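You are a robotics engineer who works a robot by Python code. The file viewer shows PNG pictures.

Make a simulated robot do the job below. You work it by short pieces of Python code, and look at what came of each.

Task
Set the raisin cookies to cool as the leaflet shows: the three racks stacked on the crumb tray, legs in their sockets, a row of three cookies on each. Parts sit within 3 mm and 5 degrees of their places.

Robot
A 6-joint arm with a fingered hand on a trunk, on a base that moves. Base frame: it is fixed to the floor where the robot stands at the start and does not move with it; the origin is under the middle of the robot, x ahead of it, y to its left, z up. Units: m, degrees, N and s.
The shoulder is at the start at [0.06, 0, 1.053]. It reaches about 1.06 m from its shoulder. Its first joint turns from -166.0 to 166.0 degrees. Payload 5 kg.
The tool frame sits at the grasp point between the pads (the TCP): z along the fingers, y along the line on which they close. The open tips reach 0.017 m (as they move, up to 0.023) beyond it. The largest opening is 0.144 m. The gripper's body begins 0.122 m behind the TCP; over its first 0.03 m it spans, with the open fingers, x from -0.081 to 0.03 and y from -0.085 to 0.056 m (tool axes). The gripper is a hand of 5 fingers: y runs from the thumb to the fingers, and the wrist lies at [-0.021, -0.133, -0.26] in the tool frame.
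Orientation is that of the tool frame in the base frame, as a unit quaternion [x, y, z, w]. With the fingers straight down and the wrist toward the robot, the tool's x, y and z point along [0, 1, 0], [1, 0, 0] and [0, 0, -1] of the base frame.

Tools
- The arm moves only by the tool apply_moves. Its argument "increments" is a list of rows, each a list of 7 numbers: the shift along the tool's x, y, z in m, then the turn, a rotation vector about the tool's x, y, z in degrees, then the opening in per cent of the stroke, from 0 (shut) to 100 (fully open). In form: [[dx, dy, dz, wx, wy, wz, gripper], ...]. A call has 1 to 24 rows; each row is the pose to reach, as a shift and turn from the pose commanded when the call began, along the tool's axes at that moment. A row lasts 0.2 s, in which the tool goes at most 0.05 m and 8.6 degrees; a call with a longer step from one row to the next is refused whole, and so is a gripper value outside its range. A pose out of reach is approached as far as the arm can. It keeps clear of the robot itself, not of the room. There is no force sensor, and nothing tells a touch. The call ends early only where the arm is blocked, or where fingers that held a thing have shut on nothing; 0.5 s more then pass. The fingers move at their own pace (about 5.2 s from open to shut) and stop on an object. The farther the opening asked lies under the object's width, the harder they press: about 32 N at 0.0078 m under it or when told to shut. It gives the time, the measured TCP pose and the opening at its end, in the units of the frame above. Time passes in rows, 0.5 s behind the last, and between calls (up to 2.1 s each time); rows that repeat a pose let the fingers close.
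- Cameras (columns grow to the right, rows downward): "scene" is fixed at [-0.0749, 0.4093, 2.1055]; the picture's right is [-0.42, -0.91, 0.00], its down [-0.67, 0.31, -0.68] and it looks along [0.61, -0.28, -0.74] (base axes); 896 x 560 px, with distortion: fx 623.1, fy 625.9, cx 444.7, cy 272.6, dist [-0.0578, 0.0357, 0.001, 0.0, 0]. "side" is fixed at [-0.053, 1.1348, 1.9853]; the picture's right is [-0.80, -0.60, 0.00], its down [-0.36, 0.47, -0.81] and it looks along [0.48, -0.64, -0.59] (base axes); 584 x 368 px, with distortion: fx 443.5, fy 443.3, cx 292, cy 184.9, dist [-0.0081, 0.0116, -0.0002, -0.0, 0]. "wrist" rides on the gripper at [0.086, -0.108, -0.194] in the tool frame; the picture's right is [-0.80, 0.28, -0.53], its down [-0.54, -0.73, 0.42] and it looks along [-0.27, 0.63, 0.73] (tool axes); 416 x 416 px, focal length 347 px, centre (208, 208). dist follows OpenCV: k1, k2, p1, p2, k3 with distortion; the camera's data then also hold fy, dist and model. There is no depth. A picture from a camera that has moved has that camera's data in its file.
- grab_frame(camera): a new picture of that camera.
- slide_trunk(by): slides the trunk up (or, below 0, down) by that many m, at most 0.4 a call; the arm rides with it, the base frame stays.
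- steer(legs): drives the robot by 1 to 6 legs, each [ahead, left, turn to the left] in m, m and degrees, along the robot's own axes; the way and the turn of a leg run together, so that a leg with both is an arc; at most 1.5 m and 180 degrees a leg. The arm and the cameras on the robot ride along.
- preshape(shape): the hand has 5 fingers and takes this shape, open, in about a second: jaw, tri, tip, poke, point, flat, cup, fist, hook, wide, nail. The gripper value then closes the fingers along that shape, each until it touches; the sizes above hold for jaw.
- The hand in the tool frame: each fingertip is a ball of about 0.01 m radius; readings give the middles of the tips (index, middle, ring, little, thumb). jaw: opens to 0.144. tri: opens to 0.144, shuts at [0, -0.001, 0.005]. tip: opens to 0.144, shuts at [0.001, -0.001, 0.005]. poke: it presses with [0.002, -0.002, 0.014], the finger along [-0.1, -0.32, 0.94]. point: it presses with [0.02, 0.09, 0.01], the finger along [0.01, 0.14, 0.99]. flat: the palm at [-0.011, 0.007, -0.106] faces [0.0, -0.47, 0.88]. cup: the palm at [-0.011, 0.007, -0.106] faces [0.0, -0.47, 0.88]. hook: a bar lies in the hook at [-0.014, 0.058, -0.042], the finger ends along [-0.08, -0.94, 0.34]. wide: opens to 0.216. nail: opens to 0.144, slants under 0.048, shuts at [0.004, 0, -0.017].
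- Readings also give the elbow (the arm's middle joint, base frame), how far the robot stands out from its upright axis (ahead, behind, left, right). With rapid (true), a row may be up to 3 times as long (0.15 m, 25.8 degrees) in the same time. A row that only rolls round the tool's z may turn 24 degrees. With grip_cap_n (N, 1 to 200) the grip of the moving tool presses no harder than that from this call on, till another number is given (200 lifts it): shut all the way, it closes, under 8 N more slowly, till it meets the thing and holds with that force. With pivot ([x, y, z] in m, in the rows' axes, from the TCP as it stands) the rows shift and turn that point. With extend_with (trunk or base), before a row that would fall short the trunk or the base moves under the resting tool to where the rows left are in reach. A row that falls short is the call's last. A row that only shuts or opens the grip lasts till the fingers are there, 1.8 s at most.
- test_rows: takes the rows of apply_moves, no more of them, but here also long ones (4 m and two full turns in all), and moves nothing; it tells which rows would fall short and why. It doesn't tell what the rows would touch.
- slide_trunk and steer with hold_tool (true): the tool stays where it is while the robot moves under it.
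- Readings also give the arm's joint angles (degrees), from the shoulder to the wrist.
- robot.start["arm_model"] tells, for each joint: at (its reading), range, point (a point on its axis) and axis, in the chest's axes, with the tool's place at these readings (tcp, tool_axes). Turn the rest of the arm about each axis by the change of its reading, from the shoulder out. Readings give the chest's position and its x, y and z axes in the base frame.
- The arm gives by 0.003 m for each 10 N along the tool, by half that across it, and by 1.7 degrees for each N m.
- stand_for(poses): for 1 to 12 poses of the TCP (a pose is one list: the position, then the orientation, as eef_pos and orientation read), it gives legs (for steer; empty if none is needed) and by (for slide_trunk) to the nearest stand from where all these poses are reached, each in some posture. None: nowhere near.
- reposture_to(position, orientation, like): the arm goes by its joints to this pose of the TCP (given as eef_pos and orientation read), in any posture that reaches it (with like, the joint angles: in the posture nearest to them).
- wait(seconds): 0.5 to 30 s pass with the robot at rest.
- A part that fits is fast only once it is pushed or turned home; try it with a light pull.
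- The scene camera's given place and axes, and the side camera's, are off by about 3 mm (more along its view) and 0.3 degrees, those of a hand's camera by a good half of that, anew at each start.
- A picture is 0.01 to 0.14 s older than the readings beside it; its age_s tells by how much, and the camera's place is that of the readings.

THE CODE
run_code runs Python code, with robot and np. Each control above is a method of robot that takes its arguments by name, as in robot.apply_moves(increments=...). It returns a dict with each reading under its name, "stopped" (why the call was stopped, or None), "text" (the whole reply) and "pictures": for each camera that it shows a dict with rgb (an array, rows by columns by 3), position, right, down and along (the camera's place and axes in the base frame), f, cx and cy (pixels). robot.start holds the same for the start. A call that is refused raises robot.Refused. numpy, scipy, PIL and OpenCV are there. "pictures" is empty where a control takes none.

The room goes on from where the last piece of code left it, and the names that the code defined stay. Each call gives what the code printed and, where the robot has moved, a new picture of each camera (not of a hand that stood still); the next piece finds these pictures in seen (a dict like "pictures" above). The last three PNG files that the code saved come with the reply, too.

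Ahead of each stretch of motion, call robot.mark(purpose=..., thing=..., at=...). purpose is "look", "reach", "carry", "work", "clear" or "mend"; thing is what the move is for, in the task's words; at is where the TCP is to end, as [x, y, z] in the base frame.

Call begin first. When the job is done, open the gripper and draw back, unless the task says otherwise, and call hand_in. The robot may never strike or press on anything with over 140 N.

Request:
begin()

```text
The code runs in /workdir/runs/start0.
t: 0.0
eef_pos: [0.3405, -0.3722, 1.0845]
orientation: [0.707, 0.708, -0.001, 0.0]
grip_width: 0.1437
shape: jaw
fingertips: [[0.0085, 0.0804, 0.0051], [-0.0165, 0.0825, 0.0059], [-0.0395, 0.0834, 0.0006], [-0.0611, 0.0796, -0.0261], [-0.0007, -0.0832, 0.0033]]
joint angles: [69.5, -4.3, 0.0, 108.6, 15.8, 78.3, -104.5]
elbow: [0.0655, -0.0149, 1.4082]
trunk travel left (down, up): [-0.462, 0.128]
robot x, y, heading: [0.003, 0.001, -0.1]
stands out: [0.448, 0.319, 0.319, 0.461]
chest position: [-0.0012, 0.0002, 1.0532]
chest axes: [[1.0, 0.0, -0.0001], [0.0, 1.0, 0.0005], [0.0001, -0.0005, 1.0]]
at 0 s; pictures: scene, wrist, side
```

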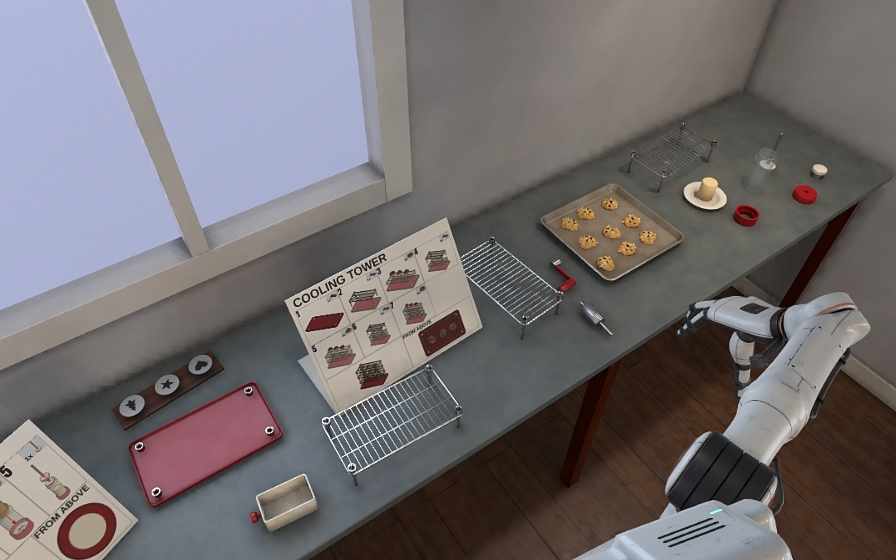

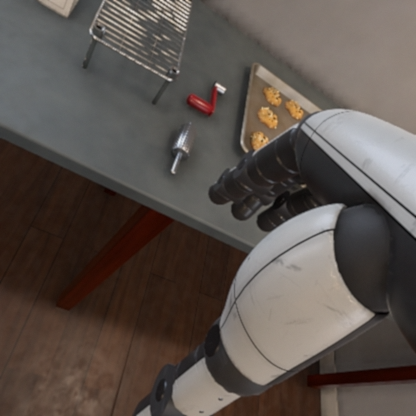

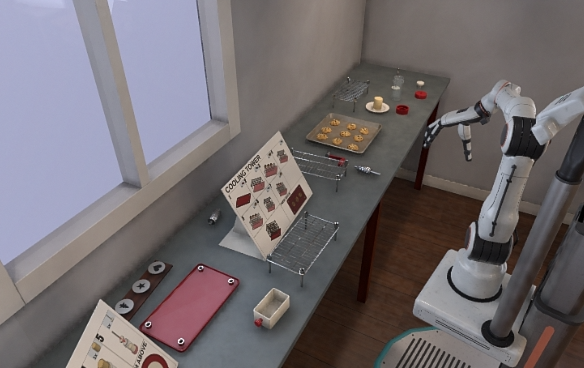

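```python
from PIL import Image
import cv2, os
st=robot.start
print(st.keys())
print(st['text'])
print(st['arm_model'])
for k,v in st['pictures'].items():
    print(k,{a:(b if a!='rgb' else b.shape) for a,b in v.items()})
def crop(pic,box,s,name):
    im=Image.fromarray(pic['rgb'] if isinstance(pic,dict) else pic).crop(box)
    im=im.resize((int(im.width*s),int(im.height*s)),Image.LANCZOS); im.save(name)
sc=st['pictures']['scene']
crop(sc,(280,205,500,425),5,'a.png')
crop(sc,(100,340,480,540),3,'b.png')
crop(sc,(450,100,850,350),3,'c.png')
```

```text
dict_keys(['stopped', 'text', 't', 'eef_pos', 'orientation', 'grip_width', 'shape', 'fingertips', 'joint angles', 'elbow', 'trunk travel left (down, up)', 'robot x, y, heading', 'stands out', 'chest position', 'chest axes', 'pictures', 'arm_model'])
t: 0.0
eef_pos: [0.3405, -0.3722, 1.0845]
orientation: [0.707, 0.708, -0.001, 0.0]
grip_width: 0.1437
shape: jaw
fingertips: [[0.0085, 0.0804, 0.0051], [-0.0165, 0.0825, 0.0059], [-0.0395, 0.0834, 0.0006], [-0.0611, 0.0796, -0.0261], [-0.0007, -0.0832, 0.0033]]
joint angles: [69.5, -4.3, 0.0, 108.6, 15.8, 78.3, -104.5]
elbow: [0.0655, -0.0149, 1.4082]
trunk travel left (down, up): [-0.462, 0.128]
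robot x, y, heading: [0.003, 0.001, -0.1]
stands out: [0.448, 0.319, 0.319, 0.461]
chest position: [-0.0012, 0.0002, 1.0532]
chest axes: [[1.0, 0.0, -0.0001], [0.0, 1.0, 0.0005], [0.0001, -0.0005, 1.0]]
{'at': [69.48, -4.3, 0.0, 108.62, 15.82, 78.32, -104.48], 'range': [[-164.0, 164.0], [-84.0, 118.0], [0.0, 0.0], [2.0, 147.0], [-164.0, 164.0], [-164.0, 164.0], [-172.0, 172.0]], 'point': [[0.0599, 0.0004, -0.1714], [0.0599, 0.0005, 0.0002], [0.0571, 0.008, 0.1061], [0.0643, -0.011, 0.3559], [0.1122, -0.1392, 0.3615], [0.207, -0.3924, 0.2926], [0.2491, -0.3924, 0.2367]], 'axis': [[0.0001, -0.0005, -1.0], [0.9366, 0.3505, -0.0001], [0.0, 0.0, 0.0], [0.9366, 0.3505, -0.0001], [0.3397, -0.9076, -0.2468], [0.9706, -0.2165, 0.1053], [0.6019, -0.0005, -0.7986]], 'slides': [False, False, False, False, False, False, False], 'tcp': [0.3403, -0.3713, 0.0324], 'tool_axes': [[0.0001, 1.0, -0.0005], [1.0, -0.0001, 0.0], [0.0, -0.0005, -1.0]]}
scene {'position': array([-0.0749,  0.4093,  2.1055]), 'right': array([-0.4203, -0.9074,  0.    ]), 'down': array([-0.6679,  0.3094, -0.6769]), 'along': array([ 0.6142, -0.2845, -0.7361]), 'f': 623.1, 'cx': 444.7, 'cy': 272.6, 'fy': 625.9, 'dist': array([-0.0578,  0.0357,  0.001 ,  0.    ,  0.    ]), 'model': 'radial', 'age_s': 0.045, 'rgb': (560, 896, 3)}
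wrist {'position': array([ 0.2323, -0.2866,  1.2779]), 'right': array([ 0.2842, -0.7967,  0.5335]), 'down': array([-0.7249, -0.5426, -0.4242]), 'along': array([ 0.6275, -0.2662, -0.7317]), 'f': 346.9, 'cx': 208.0, 'cy': 208.0, 'age_s': 0.034, 'rgb': (416, 416, 3)}
side {'position': array([-0.053 ,  1.1348,  1.9853]), 'right': array([-0.799 , -0.6014,  0.    ]), 'down': array([-0.3567,  0.4739, -0.8051]), 'along': array([ 0.4842, -0.6433, -0.5931]), 'f': 443.5, 'cx': 292.0, 'cy': 184.9, 'fy': 443.3, 'dist': array([-0.0081,  0.0116, -0.0002, -0.    ,  0.    ]), 'model': 'radial', 'age_s': 0.032, 'rgb': (368, 584, 3)}
at 0 s; pictures: a.png, b.png, c.png
```

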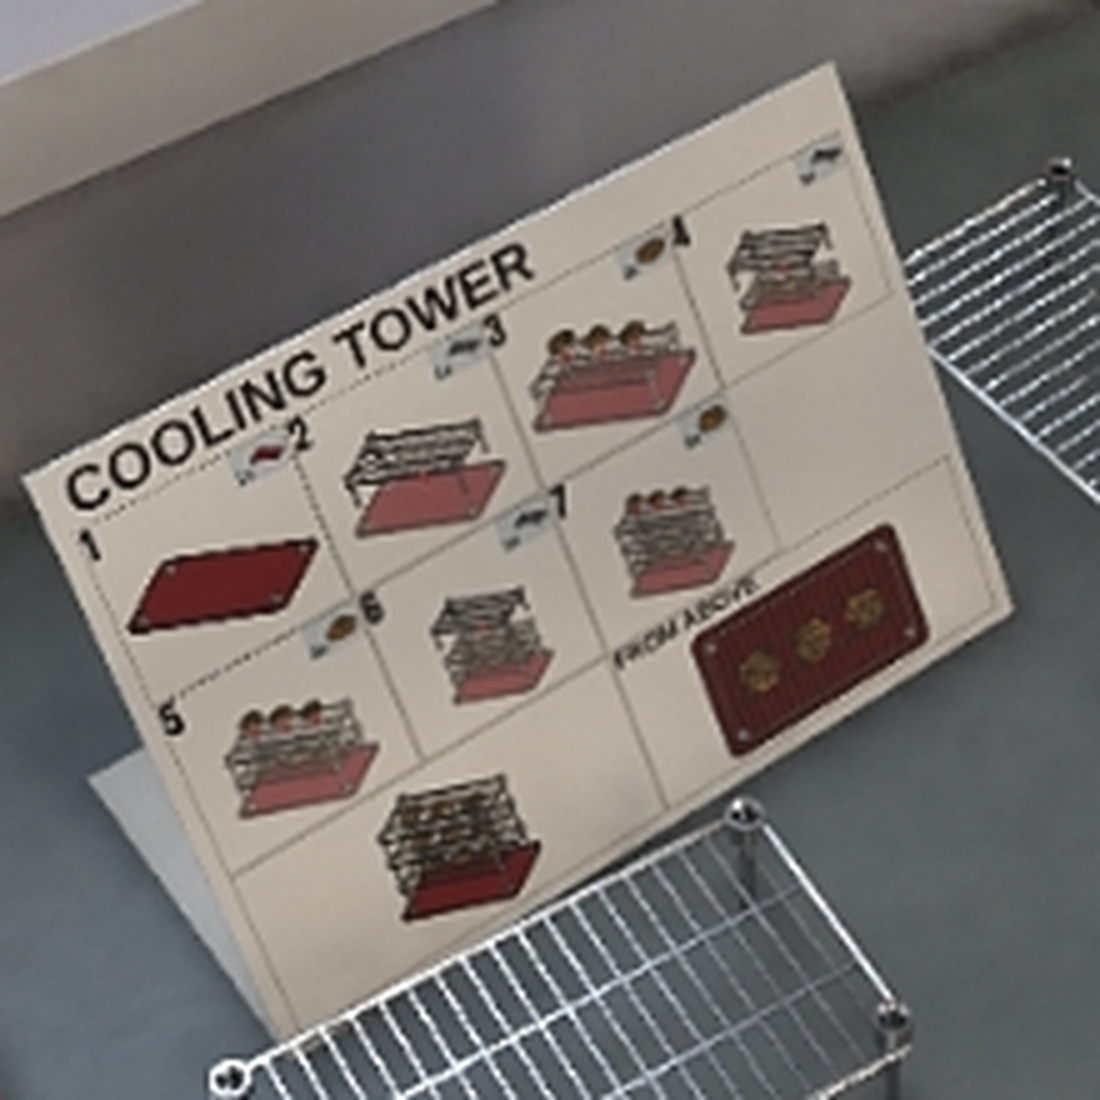

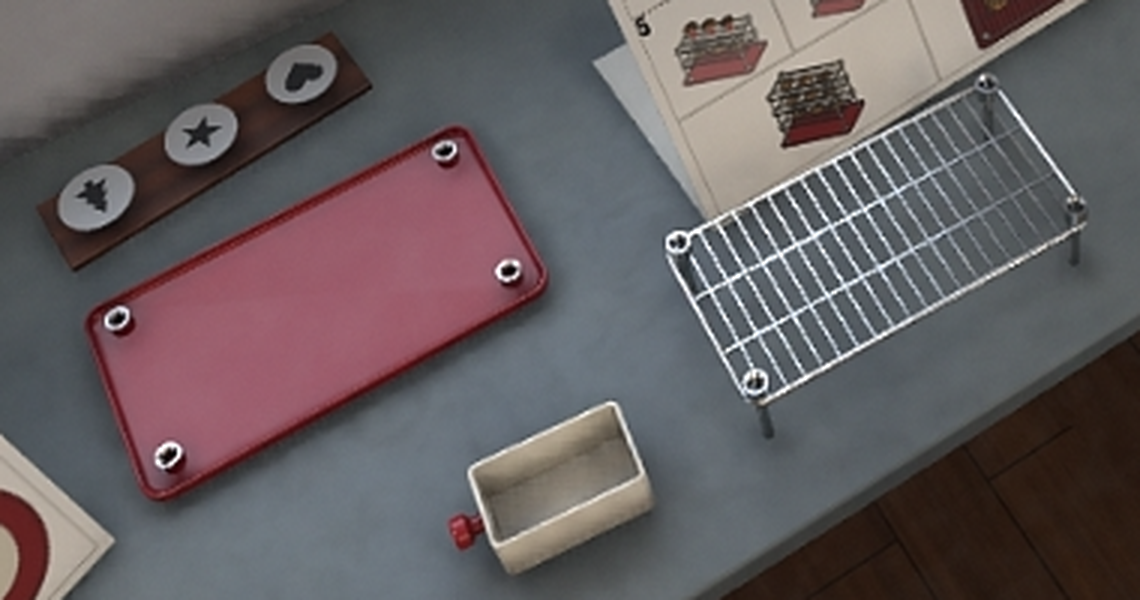

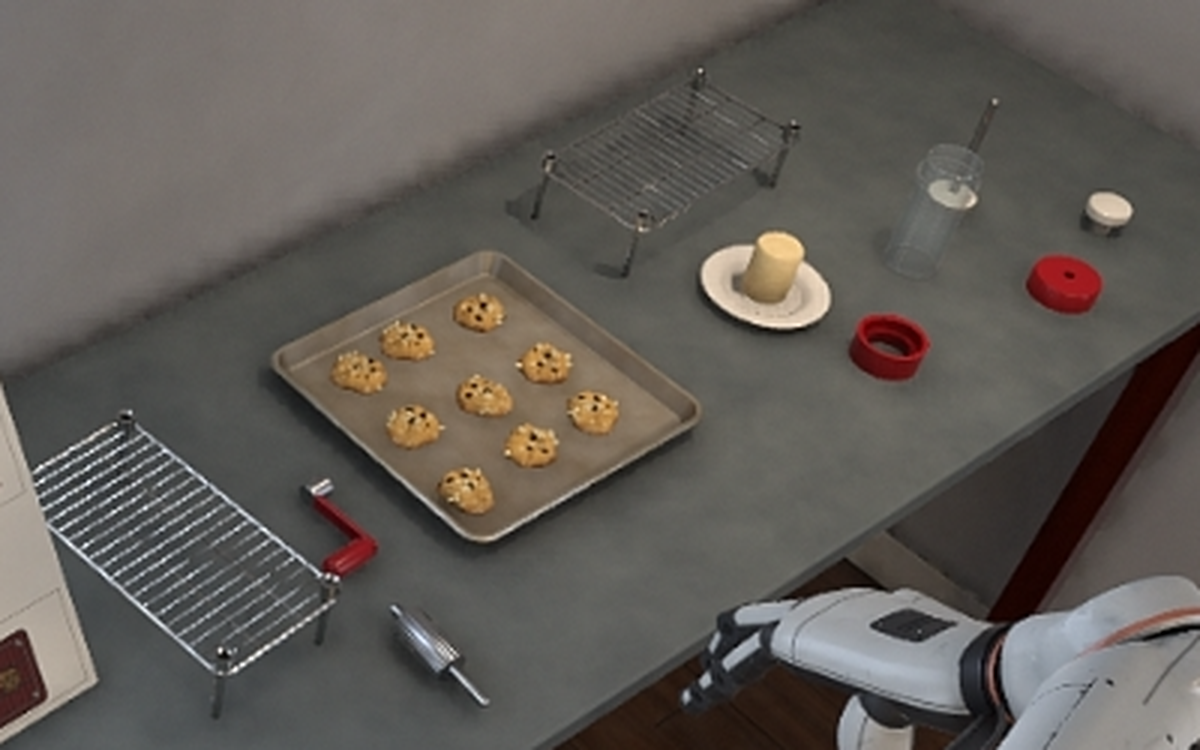

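```python
from scipy.spatial.transform import Rotation as Rot
from scipy.optimize import least_squares
np.set_printoptions(precision=4,suppress=True,linewidth=150)
def KD(p):
    K=np.array([[p['f'],0,p['cx']],[0,p.get('fy',p['f']),p['cy']],[0,0,1.]])
    D=np.array(p.get('dist',np.zeros(5)),float)
    return K,D
def RC(p):
    R=np.array([p['right'],p['down'],p['along']],float)
    u,s,vt=np.linalg.svd(R); return u@vt, np.array(p['position'],float)
def proj(p,X):
    X=np.atleast_2d(np.array(X,float)); R,C=RC(p); K,D=KD(p)
    Y=(X-C)@R.T
    uv,_=cv2.projectPoints(Y.reshape(-1,1,3),np.zeros(3),np.zeros(3),K,D)
    return uv.reshape(-1,2)
def ray(p,uv):
    R,C=RC(p);K,D=KD(p)
    n=cv2.undistortPoints(np.array(uv,float).reshape(-1,1,2),K,D).reshape(-1,2)
    d=np.c_[n,np.ones(len(n))]@R
    return C,d/np.linalg.norm(d,axis=1,keepdims=True)
def onz(p,uv,z):
    C,d=ray(p,uv); t=(z-C[2])/d[:,2]; X=C+d*t[:,None]
    return X if len(X)>1 else X[0]
def tri(obs):
    A=np.zeros((3,3));b=np.zeros(3);L=[]
    for p,uv in obs:
        C,d=ray(p,uv);d=d[0];M=np.eye(3)-np.outer(d,d);A+=M;b+=M@C;L.append((M,C))
    X=np.linalg.solve(A,b)
    return X,[round(float(np.linalg.norm(M@(X-C))),4) for M,C in L]
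def gcrop(pic,box,s,name,step=10,pts=None):
    rgb=pic['rgb'] if isinstance(pic,dict) else pic
    x0,y0,x1,y1=box
    im=np.array(Image.fromarray(rgb).crop(box).resize(((x1-x0)*s,(y1-y0)*s),Image.BICUBIC)).copy()
    for x in range((x0//step+1)*step,x1,step):
        X=int((x-x0+0.5)*s); cv2.line(im,(X,0),(X,8),(255,255,0),1); cv2.putText(im,str(x),(X-12,20),0,0.38,(255,255,0),1)
        for y in range((y0//step+1)*step,y1,step):
            cv2.circle(im,(X,int((y-y0+0.5)*s)),1,(255,255,0),-1)
    for y in range((y0//step+1)*step,y1,step):
        Y=int((y-y0+0.5)*s); cv2.line(im,(0,Y),(8,Y),(255,255,0),1); cv2.putText(im,str(y),(10,Y+4),0,0.38,(255,255,0),1)
    if pts is not None:
        for u,v in pts:
            if np.isfinite(u) and abs(u)<5000 and abs(v)<5000:
                cv2.drawMarker(im,(int((u-x0+0.5)*s),int((v-y0+0.5)*s)),(0,255,0),cv2.MARKER_CROSS,7,1)
    if name: Image.fromarray(im).save(name)
    return im
sd=st['pictures']['side']; wr=st['pictures']['wrist']
fr=[robot.grab_frame(camera='scene') for i in range(3)]
print(fr[0].keys(), fr[0]['text'])
a=[f['pictures']['scene']['rgb'].astype(float) for f in fr]
print(np.abs(a[0]-a[1]).mean(),np.abs(a[0]-sc['rgb']).mean())
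gcrop(sd,(130,200,350,360),6,'a.png')
gcrop(sd,(280,60,440,200),7,'b.png')
```

```text
dict_keys(['stopped', 'text', 'taken', 'pictures']) taken
0.8611387914540817 0.8625856983418367
at 0 s; pictures: a.png, b.png
```

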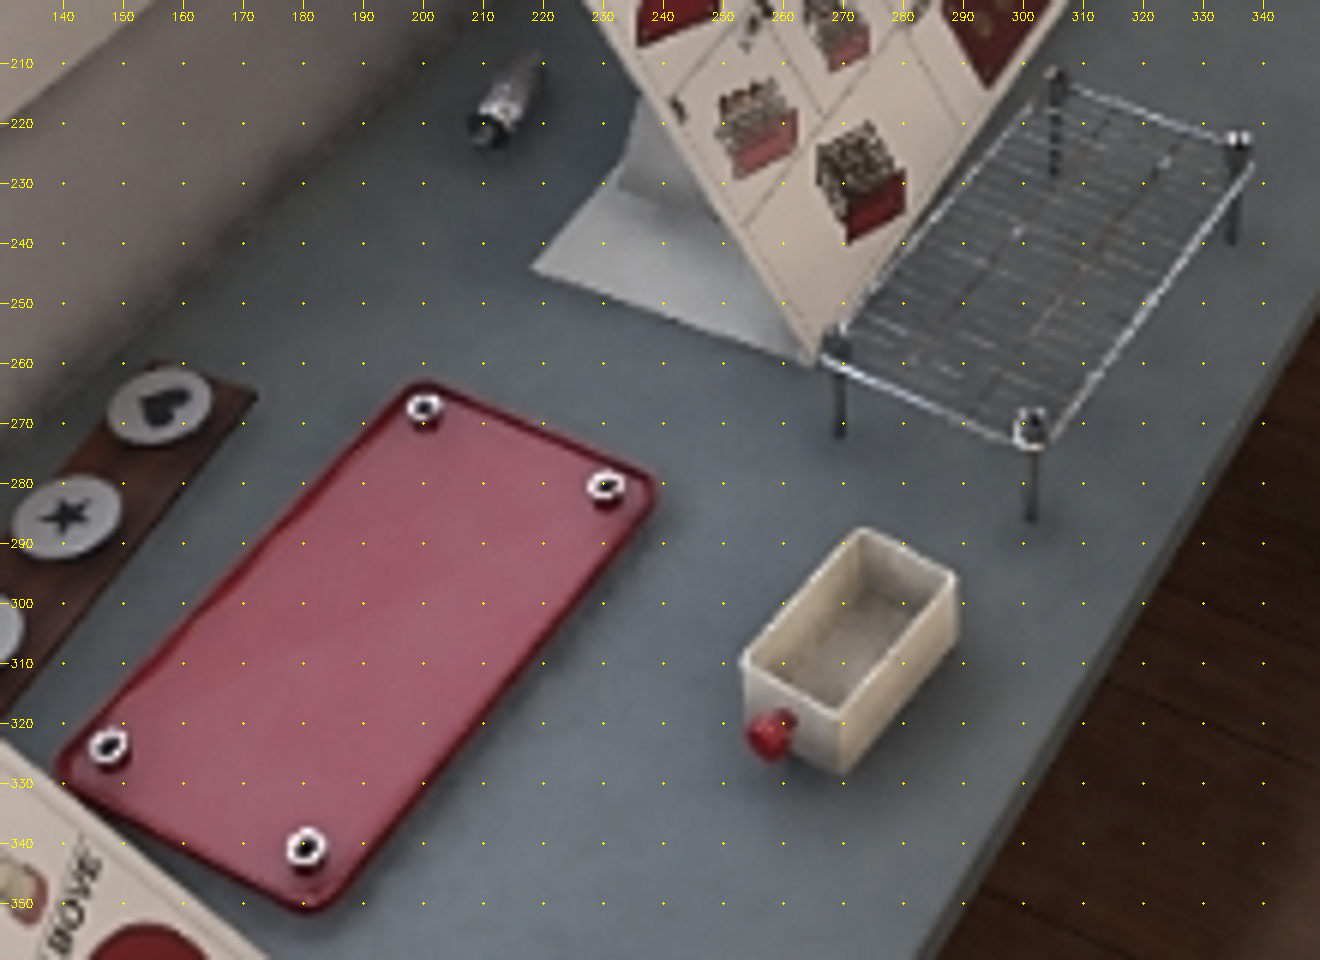

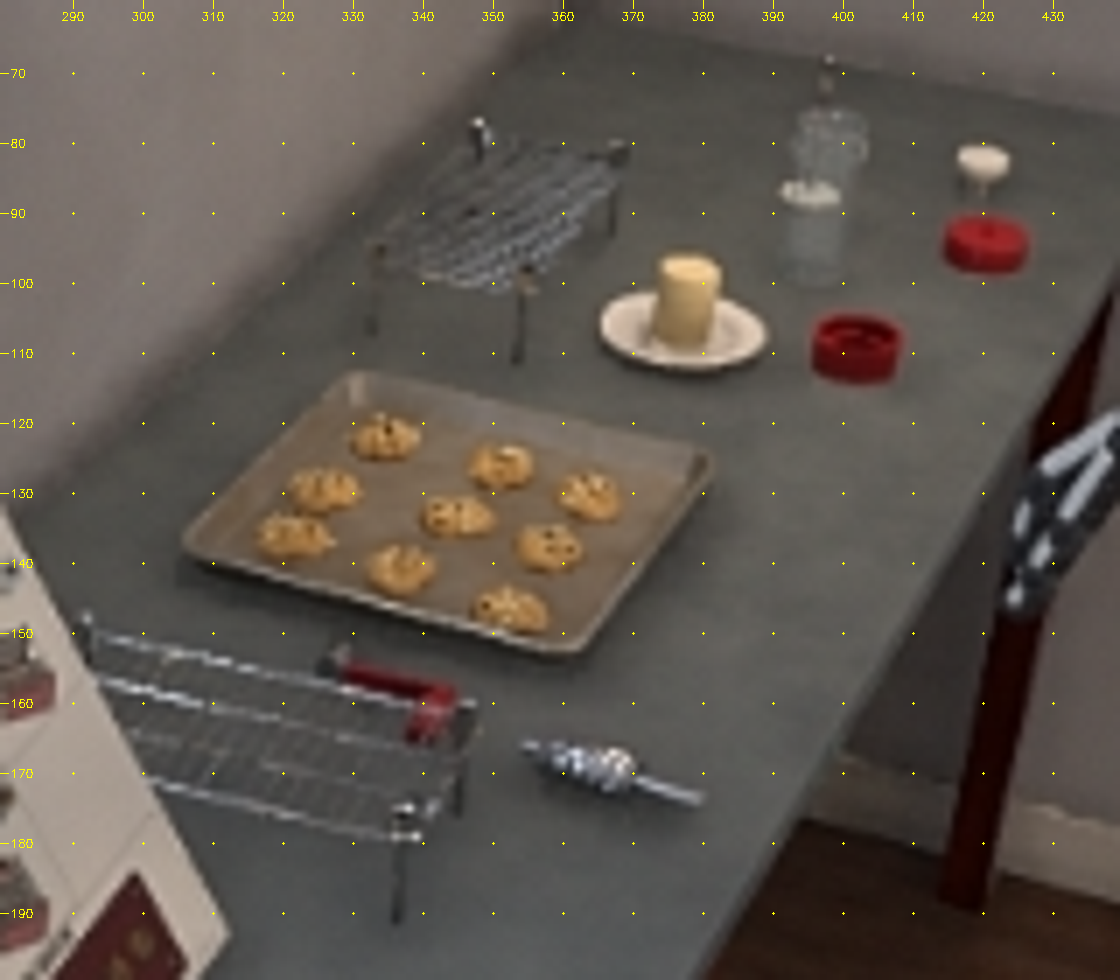

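```python
def avg(cam,n=6):
    fr=[robot.grab_frame(camera=cam)['pictures'][cam] for i in range(n)]
    p=dict(fr[-1]); p['flt']=np.mean([f['rgb'].astype(np.float32) for f in fr],0); p['rgb']=np.clip(p['flt']+.5,0,255).astype(np.uint8); return p
S0=avg('scene',10);D0=avg('side',10);W0=avg('wrist',6)
gcrop(S0,(120,370,300,515),7,'a.png')
gcrop(S0,(310,355,475,495),7,'b.png')
gcrop(S0,(450,170,700,345),5,'c.png')
```

```text
at 0 s; pictures: a.png, b.png, c.png
```

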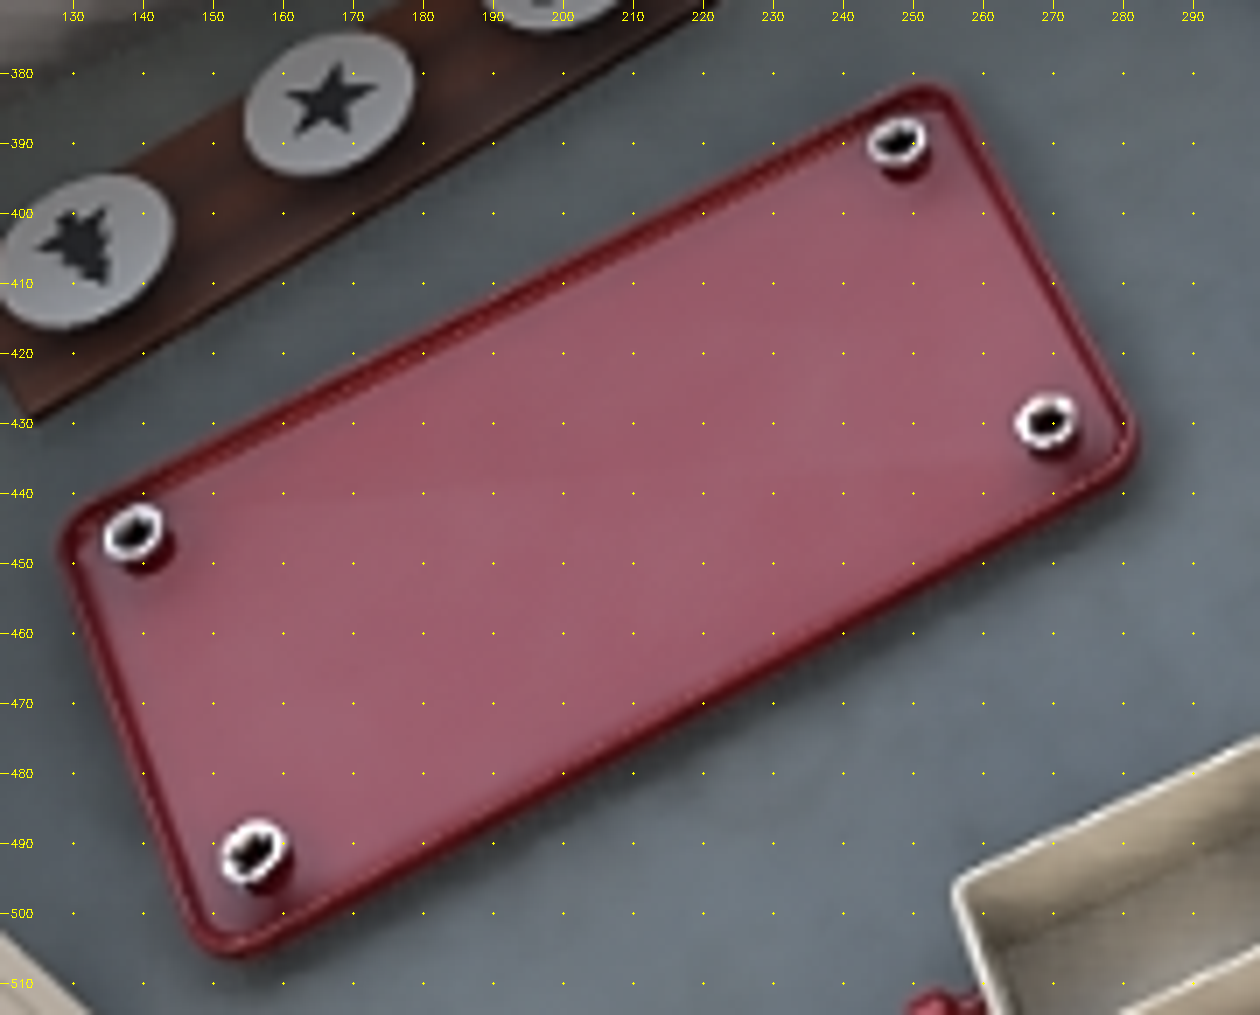

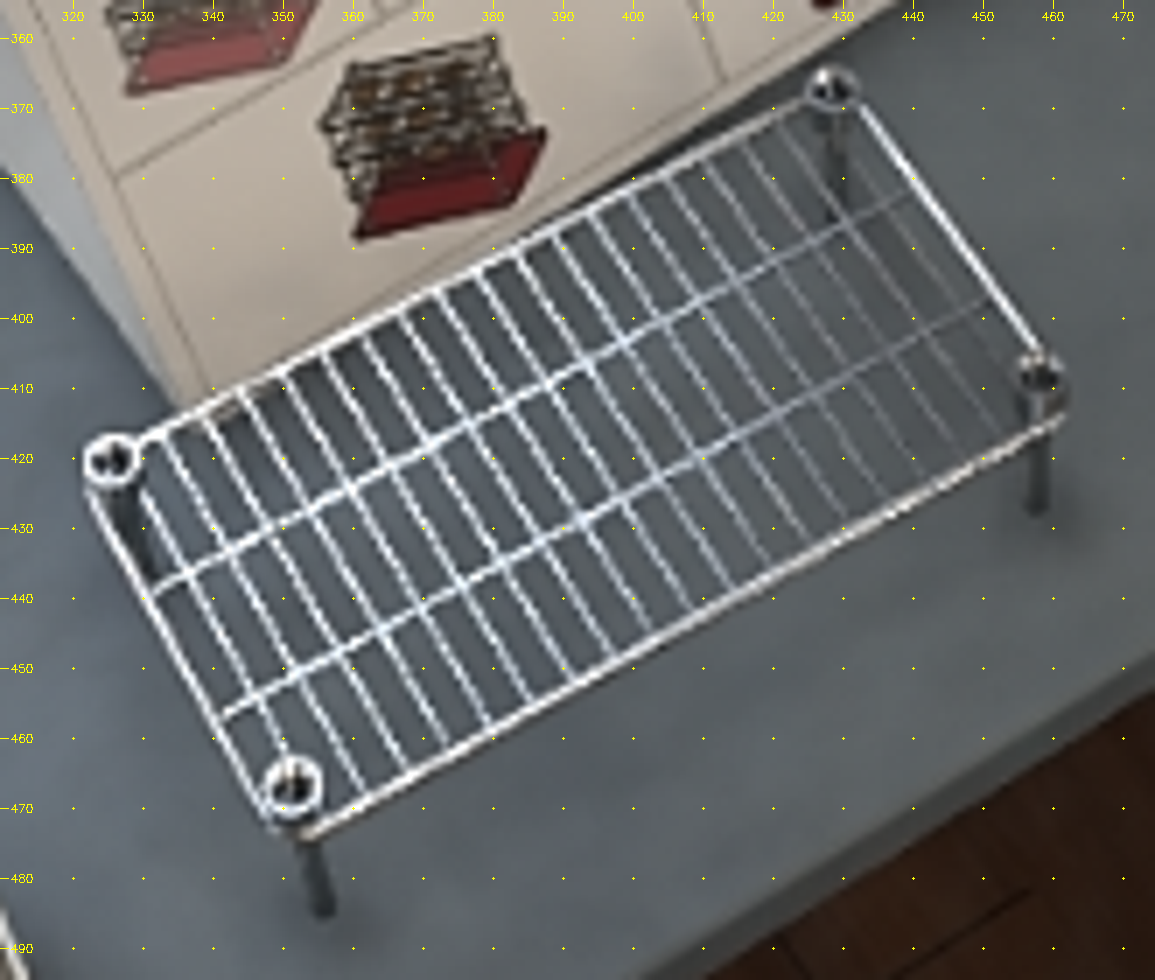

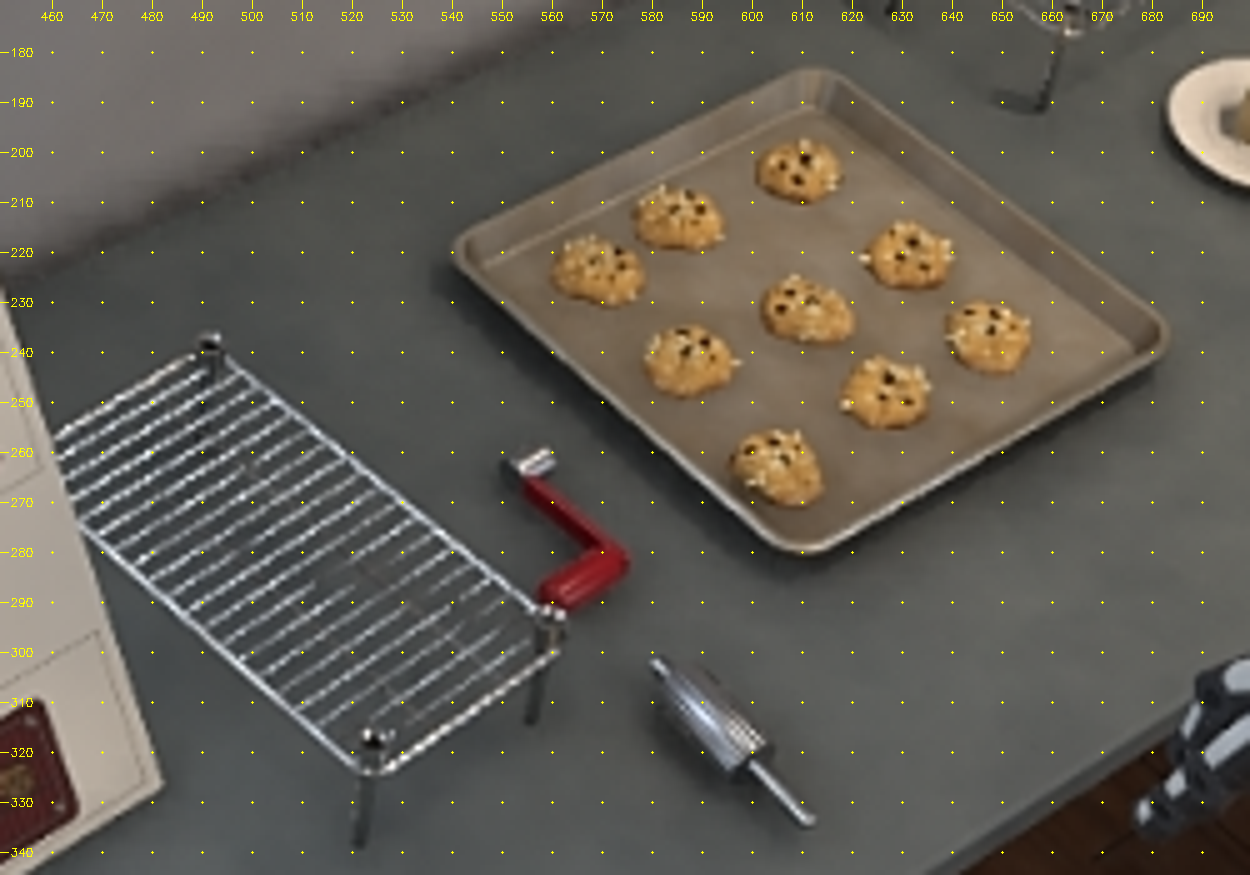

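```python
P={
't_fr':((247.8,389.8),(200.2,267.5)),'t_nr':((269.0,429.6),(230.5,280.6)),'t_fl':((138.6,445.6),(147.6,324.0)),'t_nl':((155.9,491.3),(180.6,340.8)),
'A_fr':((428.4,367.0),(305.6,212.2)),'A_nr':((458.3,407.8),(336.0,223.6)),'A_fl':((325.6,420.3),(268.9,256.3)),'A_nl':((351.5,467.0),(301.3,269.8)),
'Aleg_nl':((355.8,484.5),(301.4,286.0)),'Aleg_nr':((457.8,427.3),(334.7,239.6)),'Aleg_fr':((429.0,385.5),(305.4,228.6)),
'B_nl':((524.6,317.6),(337.2,175.5)),'B_nr':((559.8,293.0),(345.8,161)),'B_fr':((491.7,238.4),(291.8,148.7)),
'Bleg_nl':((521.5,338.6),(336.0,191)),'Bleg_nr':((555.7,313.8),(344.8,176)),
'c1':((569.3,223.5),(321.5,136)),'c2':((585.5,213),(326,129.5)),'c3':((609.3,203.7),(334.7,122)),
'c4':((587.5,241.7),(337,141)),'c5':((611,231.8),(345,133.3)),'c6':((631.3,220.7),(351.2,126.2)),
'c7':((605,263),(352.5,146.6)),'c8':((626.7,248),(358,137.8)),'c9':((647.3,237),(363.7,130.6)),
'leaf_br':((482,327),(312.5,193)),
}
X3={}
for k,(a,b) in P.items():
    X,e=tri([(S0,a),(D0,b)]);X3[k]=X;print(k,X,e)
for a,b in [('t_fr','t_nr'),('t_fl','t_nl'),('t_fr','t_fl'),('t_nr','t_nl'),('A_fr','A_nr'),('A_fl','A_nl'),('A_fr','A_fl'),('A_nr','A_nl'),('B_nl','B_nr'),('B_nr','B_fr')]:
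    print(a,b,np.linalg.norm(X3[a]-X3[b]))
gcrop(S0,(610,110,740,215),9,'a.png')
gcrop(S0,(395,295,490,370),13,'b.png')
gcrop(D0,(210,120,325,270),8,'c.png')
```

```text
t_fr [0.8077 0.498  0.8844] [0.0024, 0.0024]
t_nr [0.6882 0.4786 0.8842] [0.002, 0.002]
t_fl [0.769  0.7461 0.8821] [0.0022, 0.0022]
t_nl [0.6487 0.7258 0.8819] [0.0021, 0.0021]
A_fr [0.6523 0.1133 0.9465] [0.0018, 0.0018]
A_nr [0.5324 0.0968 0.9439] [0.0011, 0.0011]
A_fl [0.6228 0.3613 0.9412] [0.0006, 0.0006]
A_nl [0.5025 0.3463 0.9418] [0.0014, 0.0014]
Aleg_nl [0.5    0.3469 0.8674] [0.0021, 0.0021]
Aleg_nr [0.5304 0.0983 0.8675] [0.0026, 0.0026]
Aleg_fr [0.6533 0.1123 0.8666] [0.0004, 0.0004]
B_nl [ 0.6822 -0.149   0.9494] [0.0022, 0.0022]
B_nr [ 0.7145 -0.2682  0.9449] [0.0014, 0.0014]
B_fr [ 0.9533 -0.2036  0.9483] [0.0027, 0.0027]
Bleg_nl [ 0.6803 -0.1471  0.8717] [0.0033, 0.0033]
Bleg_nr [ 0.7116 -0.266   0.8688] [0.0018, 0.0018]
c1 [ 0.971  -0.4699  0.8836] [0.0027, 0.0027]
c2 [ 0.9896 -0.5382  0.8832] [0.0026, 0.0026]
c3 [ 0.9911 -0.6223  0.8884] [0.0035, 0.0035]
c4 [ 0.8852 -0.4756  0.8838] [0.0019, 0.0019]
c5 [ 0.8895 -0.5573  0.8868] [0.0029, 0.0029]
c6 [ 0.9024 -0.6378  0.8873] [0.0025, 0.0025]
c7 [ 0.7953 -0.4711  0.8867] [0.0029, 0.0029]
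c8 [ 0.8173 -0.5597  0.8859] [0.0023, 0.0023]
c9 [ 0.8311 -0.6414  0.8839] [0.003, 0.003]
leaf_br [ 0.7492 -0.0737  0.8754] [0.0021, 0.0021]
t_fr t_nr 0.12110065649968169
t_fl t_nl 0.12200067536501606
t_fr t_fl 0.2511722767606608
t_nr t_nl 0.25037293510716113
A_fr A_nr 0.12105691166443913
A_fl A_nl 0.12117510948633192
A_fr A_fl 0.24989904547505307
A_nr A_nl 0.25122796098269107
B_nl B_nr 0.12357218990538889
B_nr B_fr 0.24732851469468417
at 0 s; pictures: a.png, b.png, c.png
```

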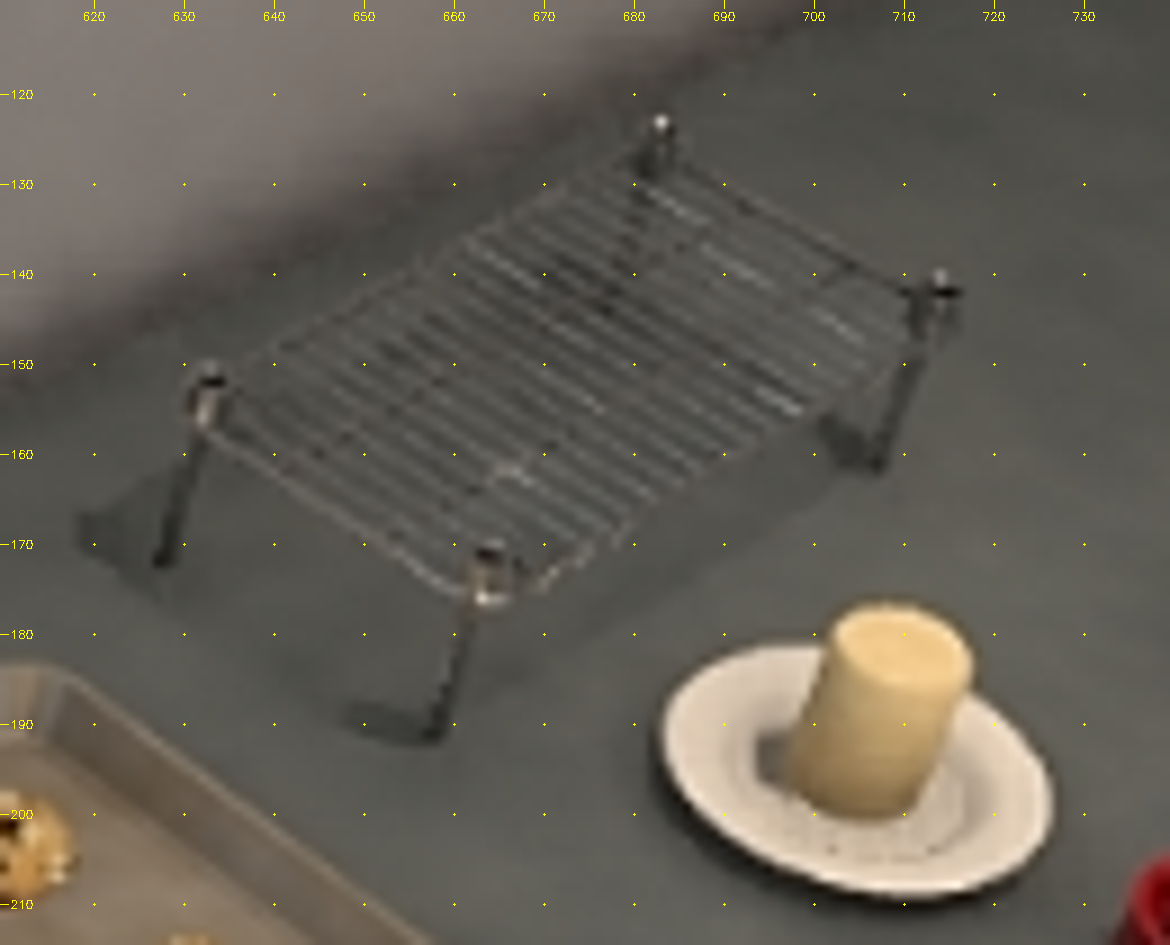

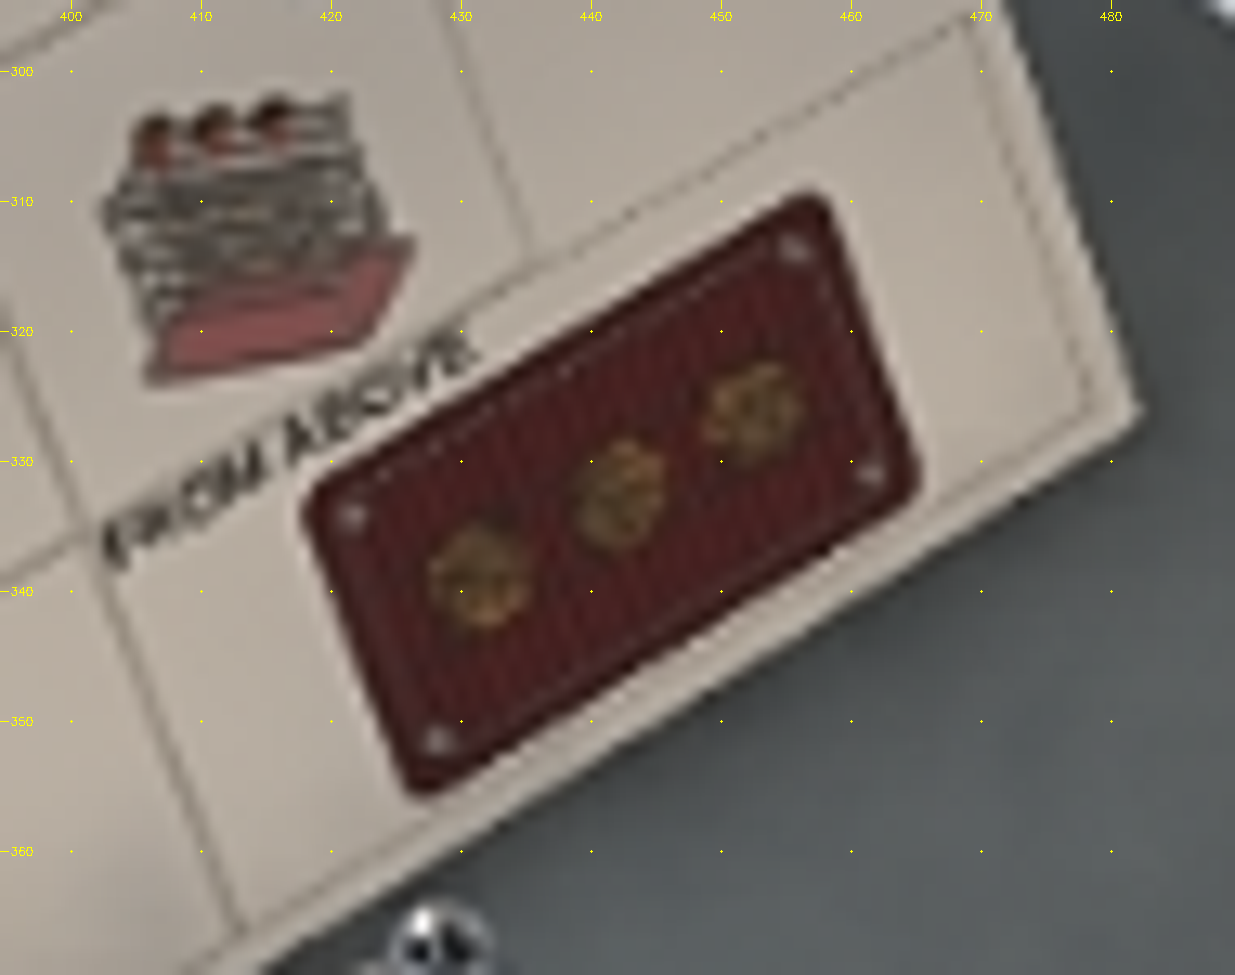

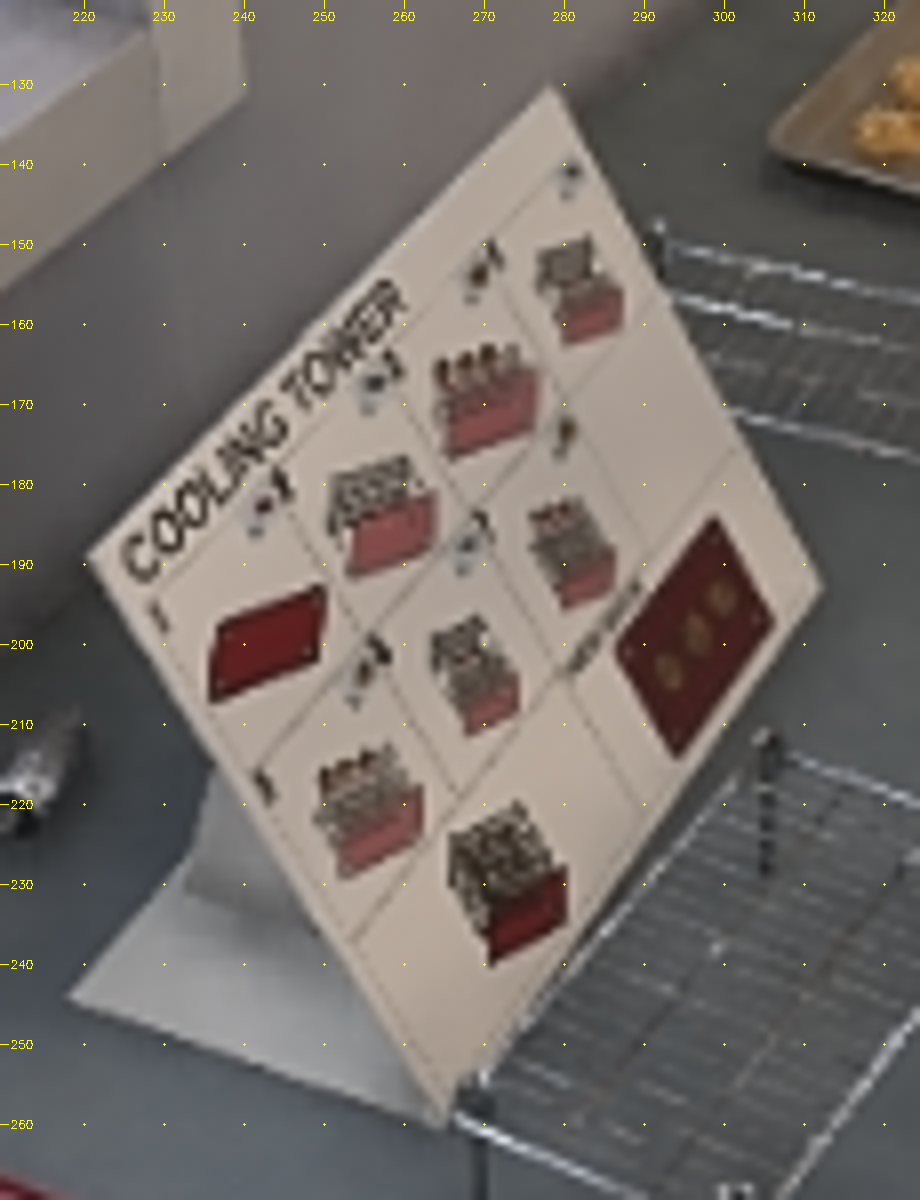

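```python
gcrop(W0,(70,0,320,190),5,'a.png')
gcrop(D0,(410,70,530,175),9,'b.png')
gcrop(S0,(665,280,800,410),8,'c.png')
ZT=0.867
print('edge',onz(S0,[(403,493),(474,448),(636,344),(686,311),(886,172)],ZT))
print('back',onz(S0,[(450,225),(560,172),(745,92),(50,410)],ZT))
for k,(a,b) in {'leaf_tl':((284.5,300.5),(220.3,189)),'leaf_tr':((446.5,217.5),(278.3,130.3)),'C_fl':((633,151.7),(333.7,95)),'C_nl':((664,171),(354.8,98.2)),'C_nr':((714,141.7),(368,80.6)),'C_fr':((683,124.5),(348,77.7)),
 'Cleg_fl':((627.5,171.7),(332.7,106.8)),'Cleg_nl':((657.7,191.2),(353.5,111)),'Cleg_nr':((707,161.3),(367,93)),'butter':((709.7,181.2),(378,98)),'leaf2':((29,419),(101,299))}.items():
    X,e=tri([(S0,a),(D0,b)]);X3[k]=X;print(k,X,e)
H=cv2.getPerspectiveTransform(np.float32([(421.6,334.0),(455.7,313.6),(461.6,331.0),(428.3,351.6)]),np.float32([(-.125,.06),(.125,.06),(.125,-.06),(-.125,-.06)]))
print(cv2.perspectiveTransform(np.float32([[(431.5,338.8),(442.3,332.6),(452.5,326.2)]]),H))
```

```text
edge [[ 0.4403  0.2649  0.867 ]
 [ 0.4685  0.088   0.867 ]
 [ 0.5459 -0.3962  0.867 ]
 [ 0.5762 -0.5773  0.867 ]
 [ 0.7582 -1.5581  0.867 ]]
back [[ 1.1218 -0.162   0.867 ]
 [ 1.1973 -0.5844  0.867 ]
 [ 1.3179 -1.4792  0.867 ]
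 [ 0.9531  0.9263  0.867 ]]
leaf_tl [0.8136 0.3629 1.1276] [0.0033, 0.0033]
leaf_tr [ 0.8987 -0.0447  1.1302] [0.0036, 0.0036]
C_fl [ 1.1014 -0.7752  0.9534] [0.0009, 0.0009]
C_nl [ 0.9822 -0.7977  0.9587] [0.0025, 0.0025]
C_nr [ 1.0339 -1.0346  0.9623] [0.0041, 0.0041]
C_fr [ 1.1528 -1.0115  0.9579] [0.0034, 0.0034]
Cleg_fl [ 1.0954 -0.766   0.8863] [0.0036, 0.0036]
Cleg_nl [ 0.9812 -0.7959  0.8837] [0.0036, 0.0036]
Cleg_nr [ 1.0316 -1.0335  0.8875] [0.0036, 0.0036]
butter [ 0.9033 -0.9123  0.9396] [0.002, 0.002]
leaf2 [0.7361 0.854  1.1259] [0.0013, 0.0013]
[[[-0.0776  0.0006]
  [ 0.0009 -0.0015]
  [ 0.0778 -0.0004]]]
at 0 s; pictures: a.png, b.png, c.png
```

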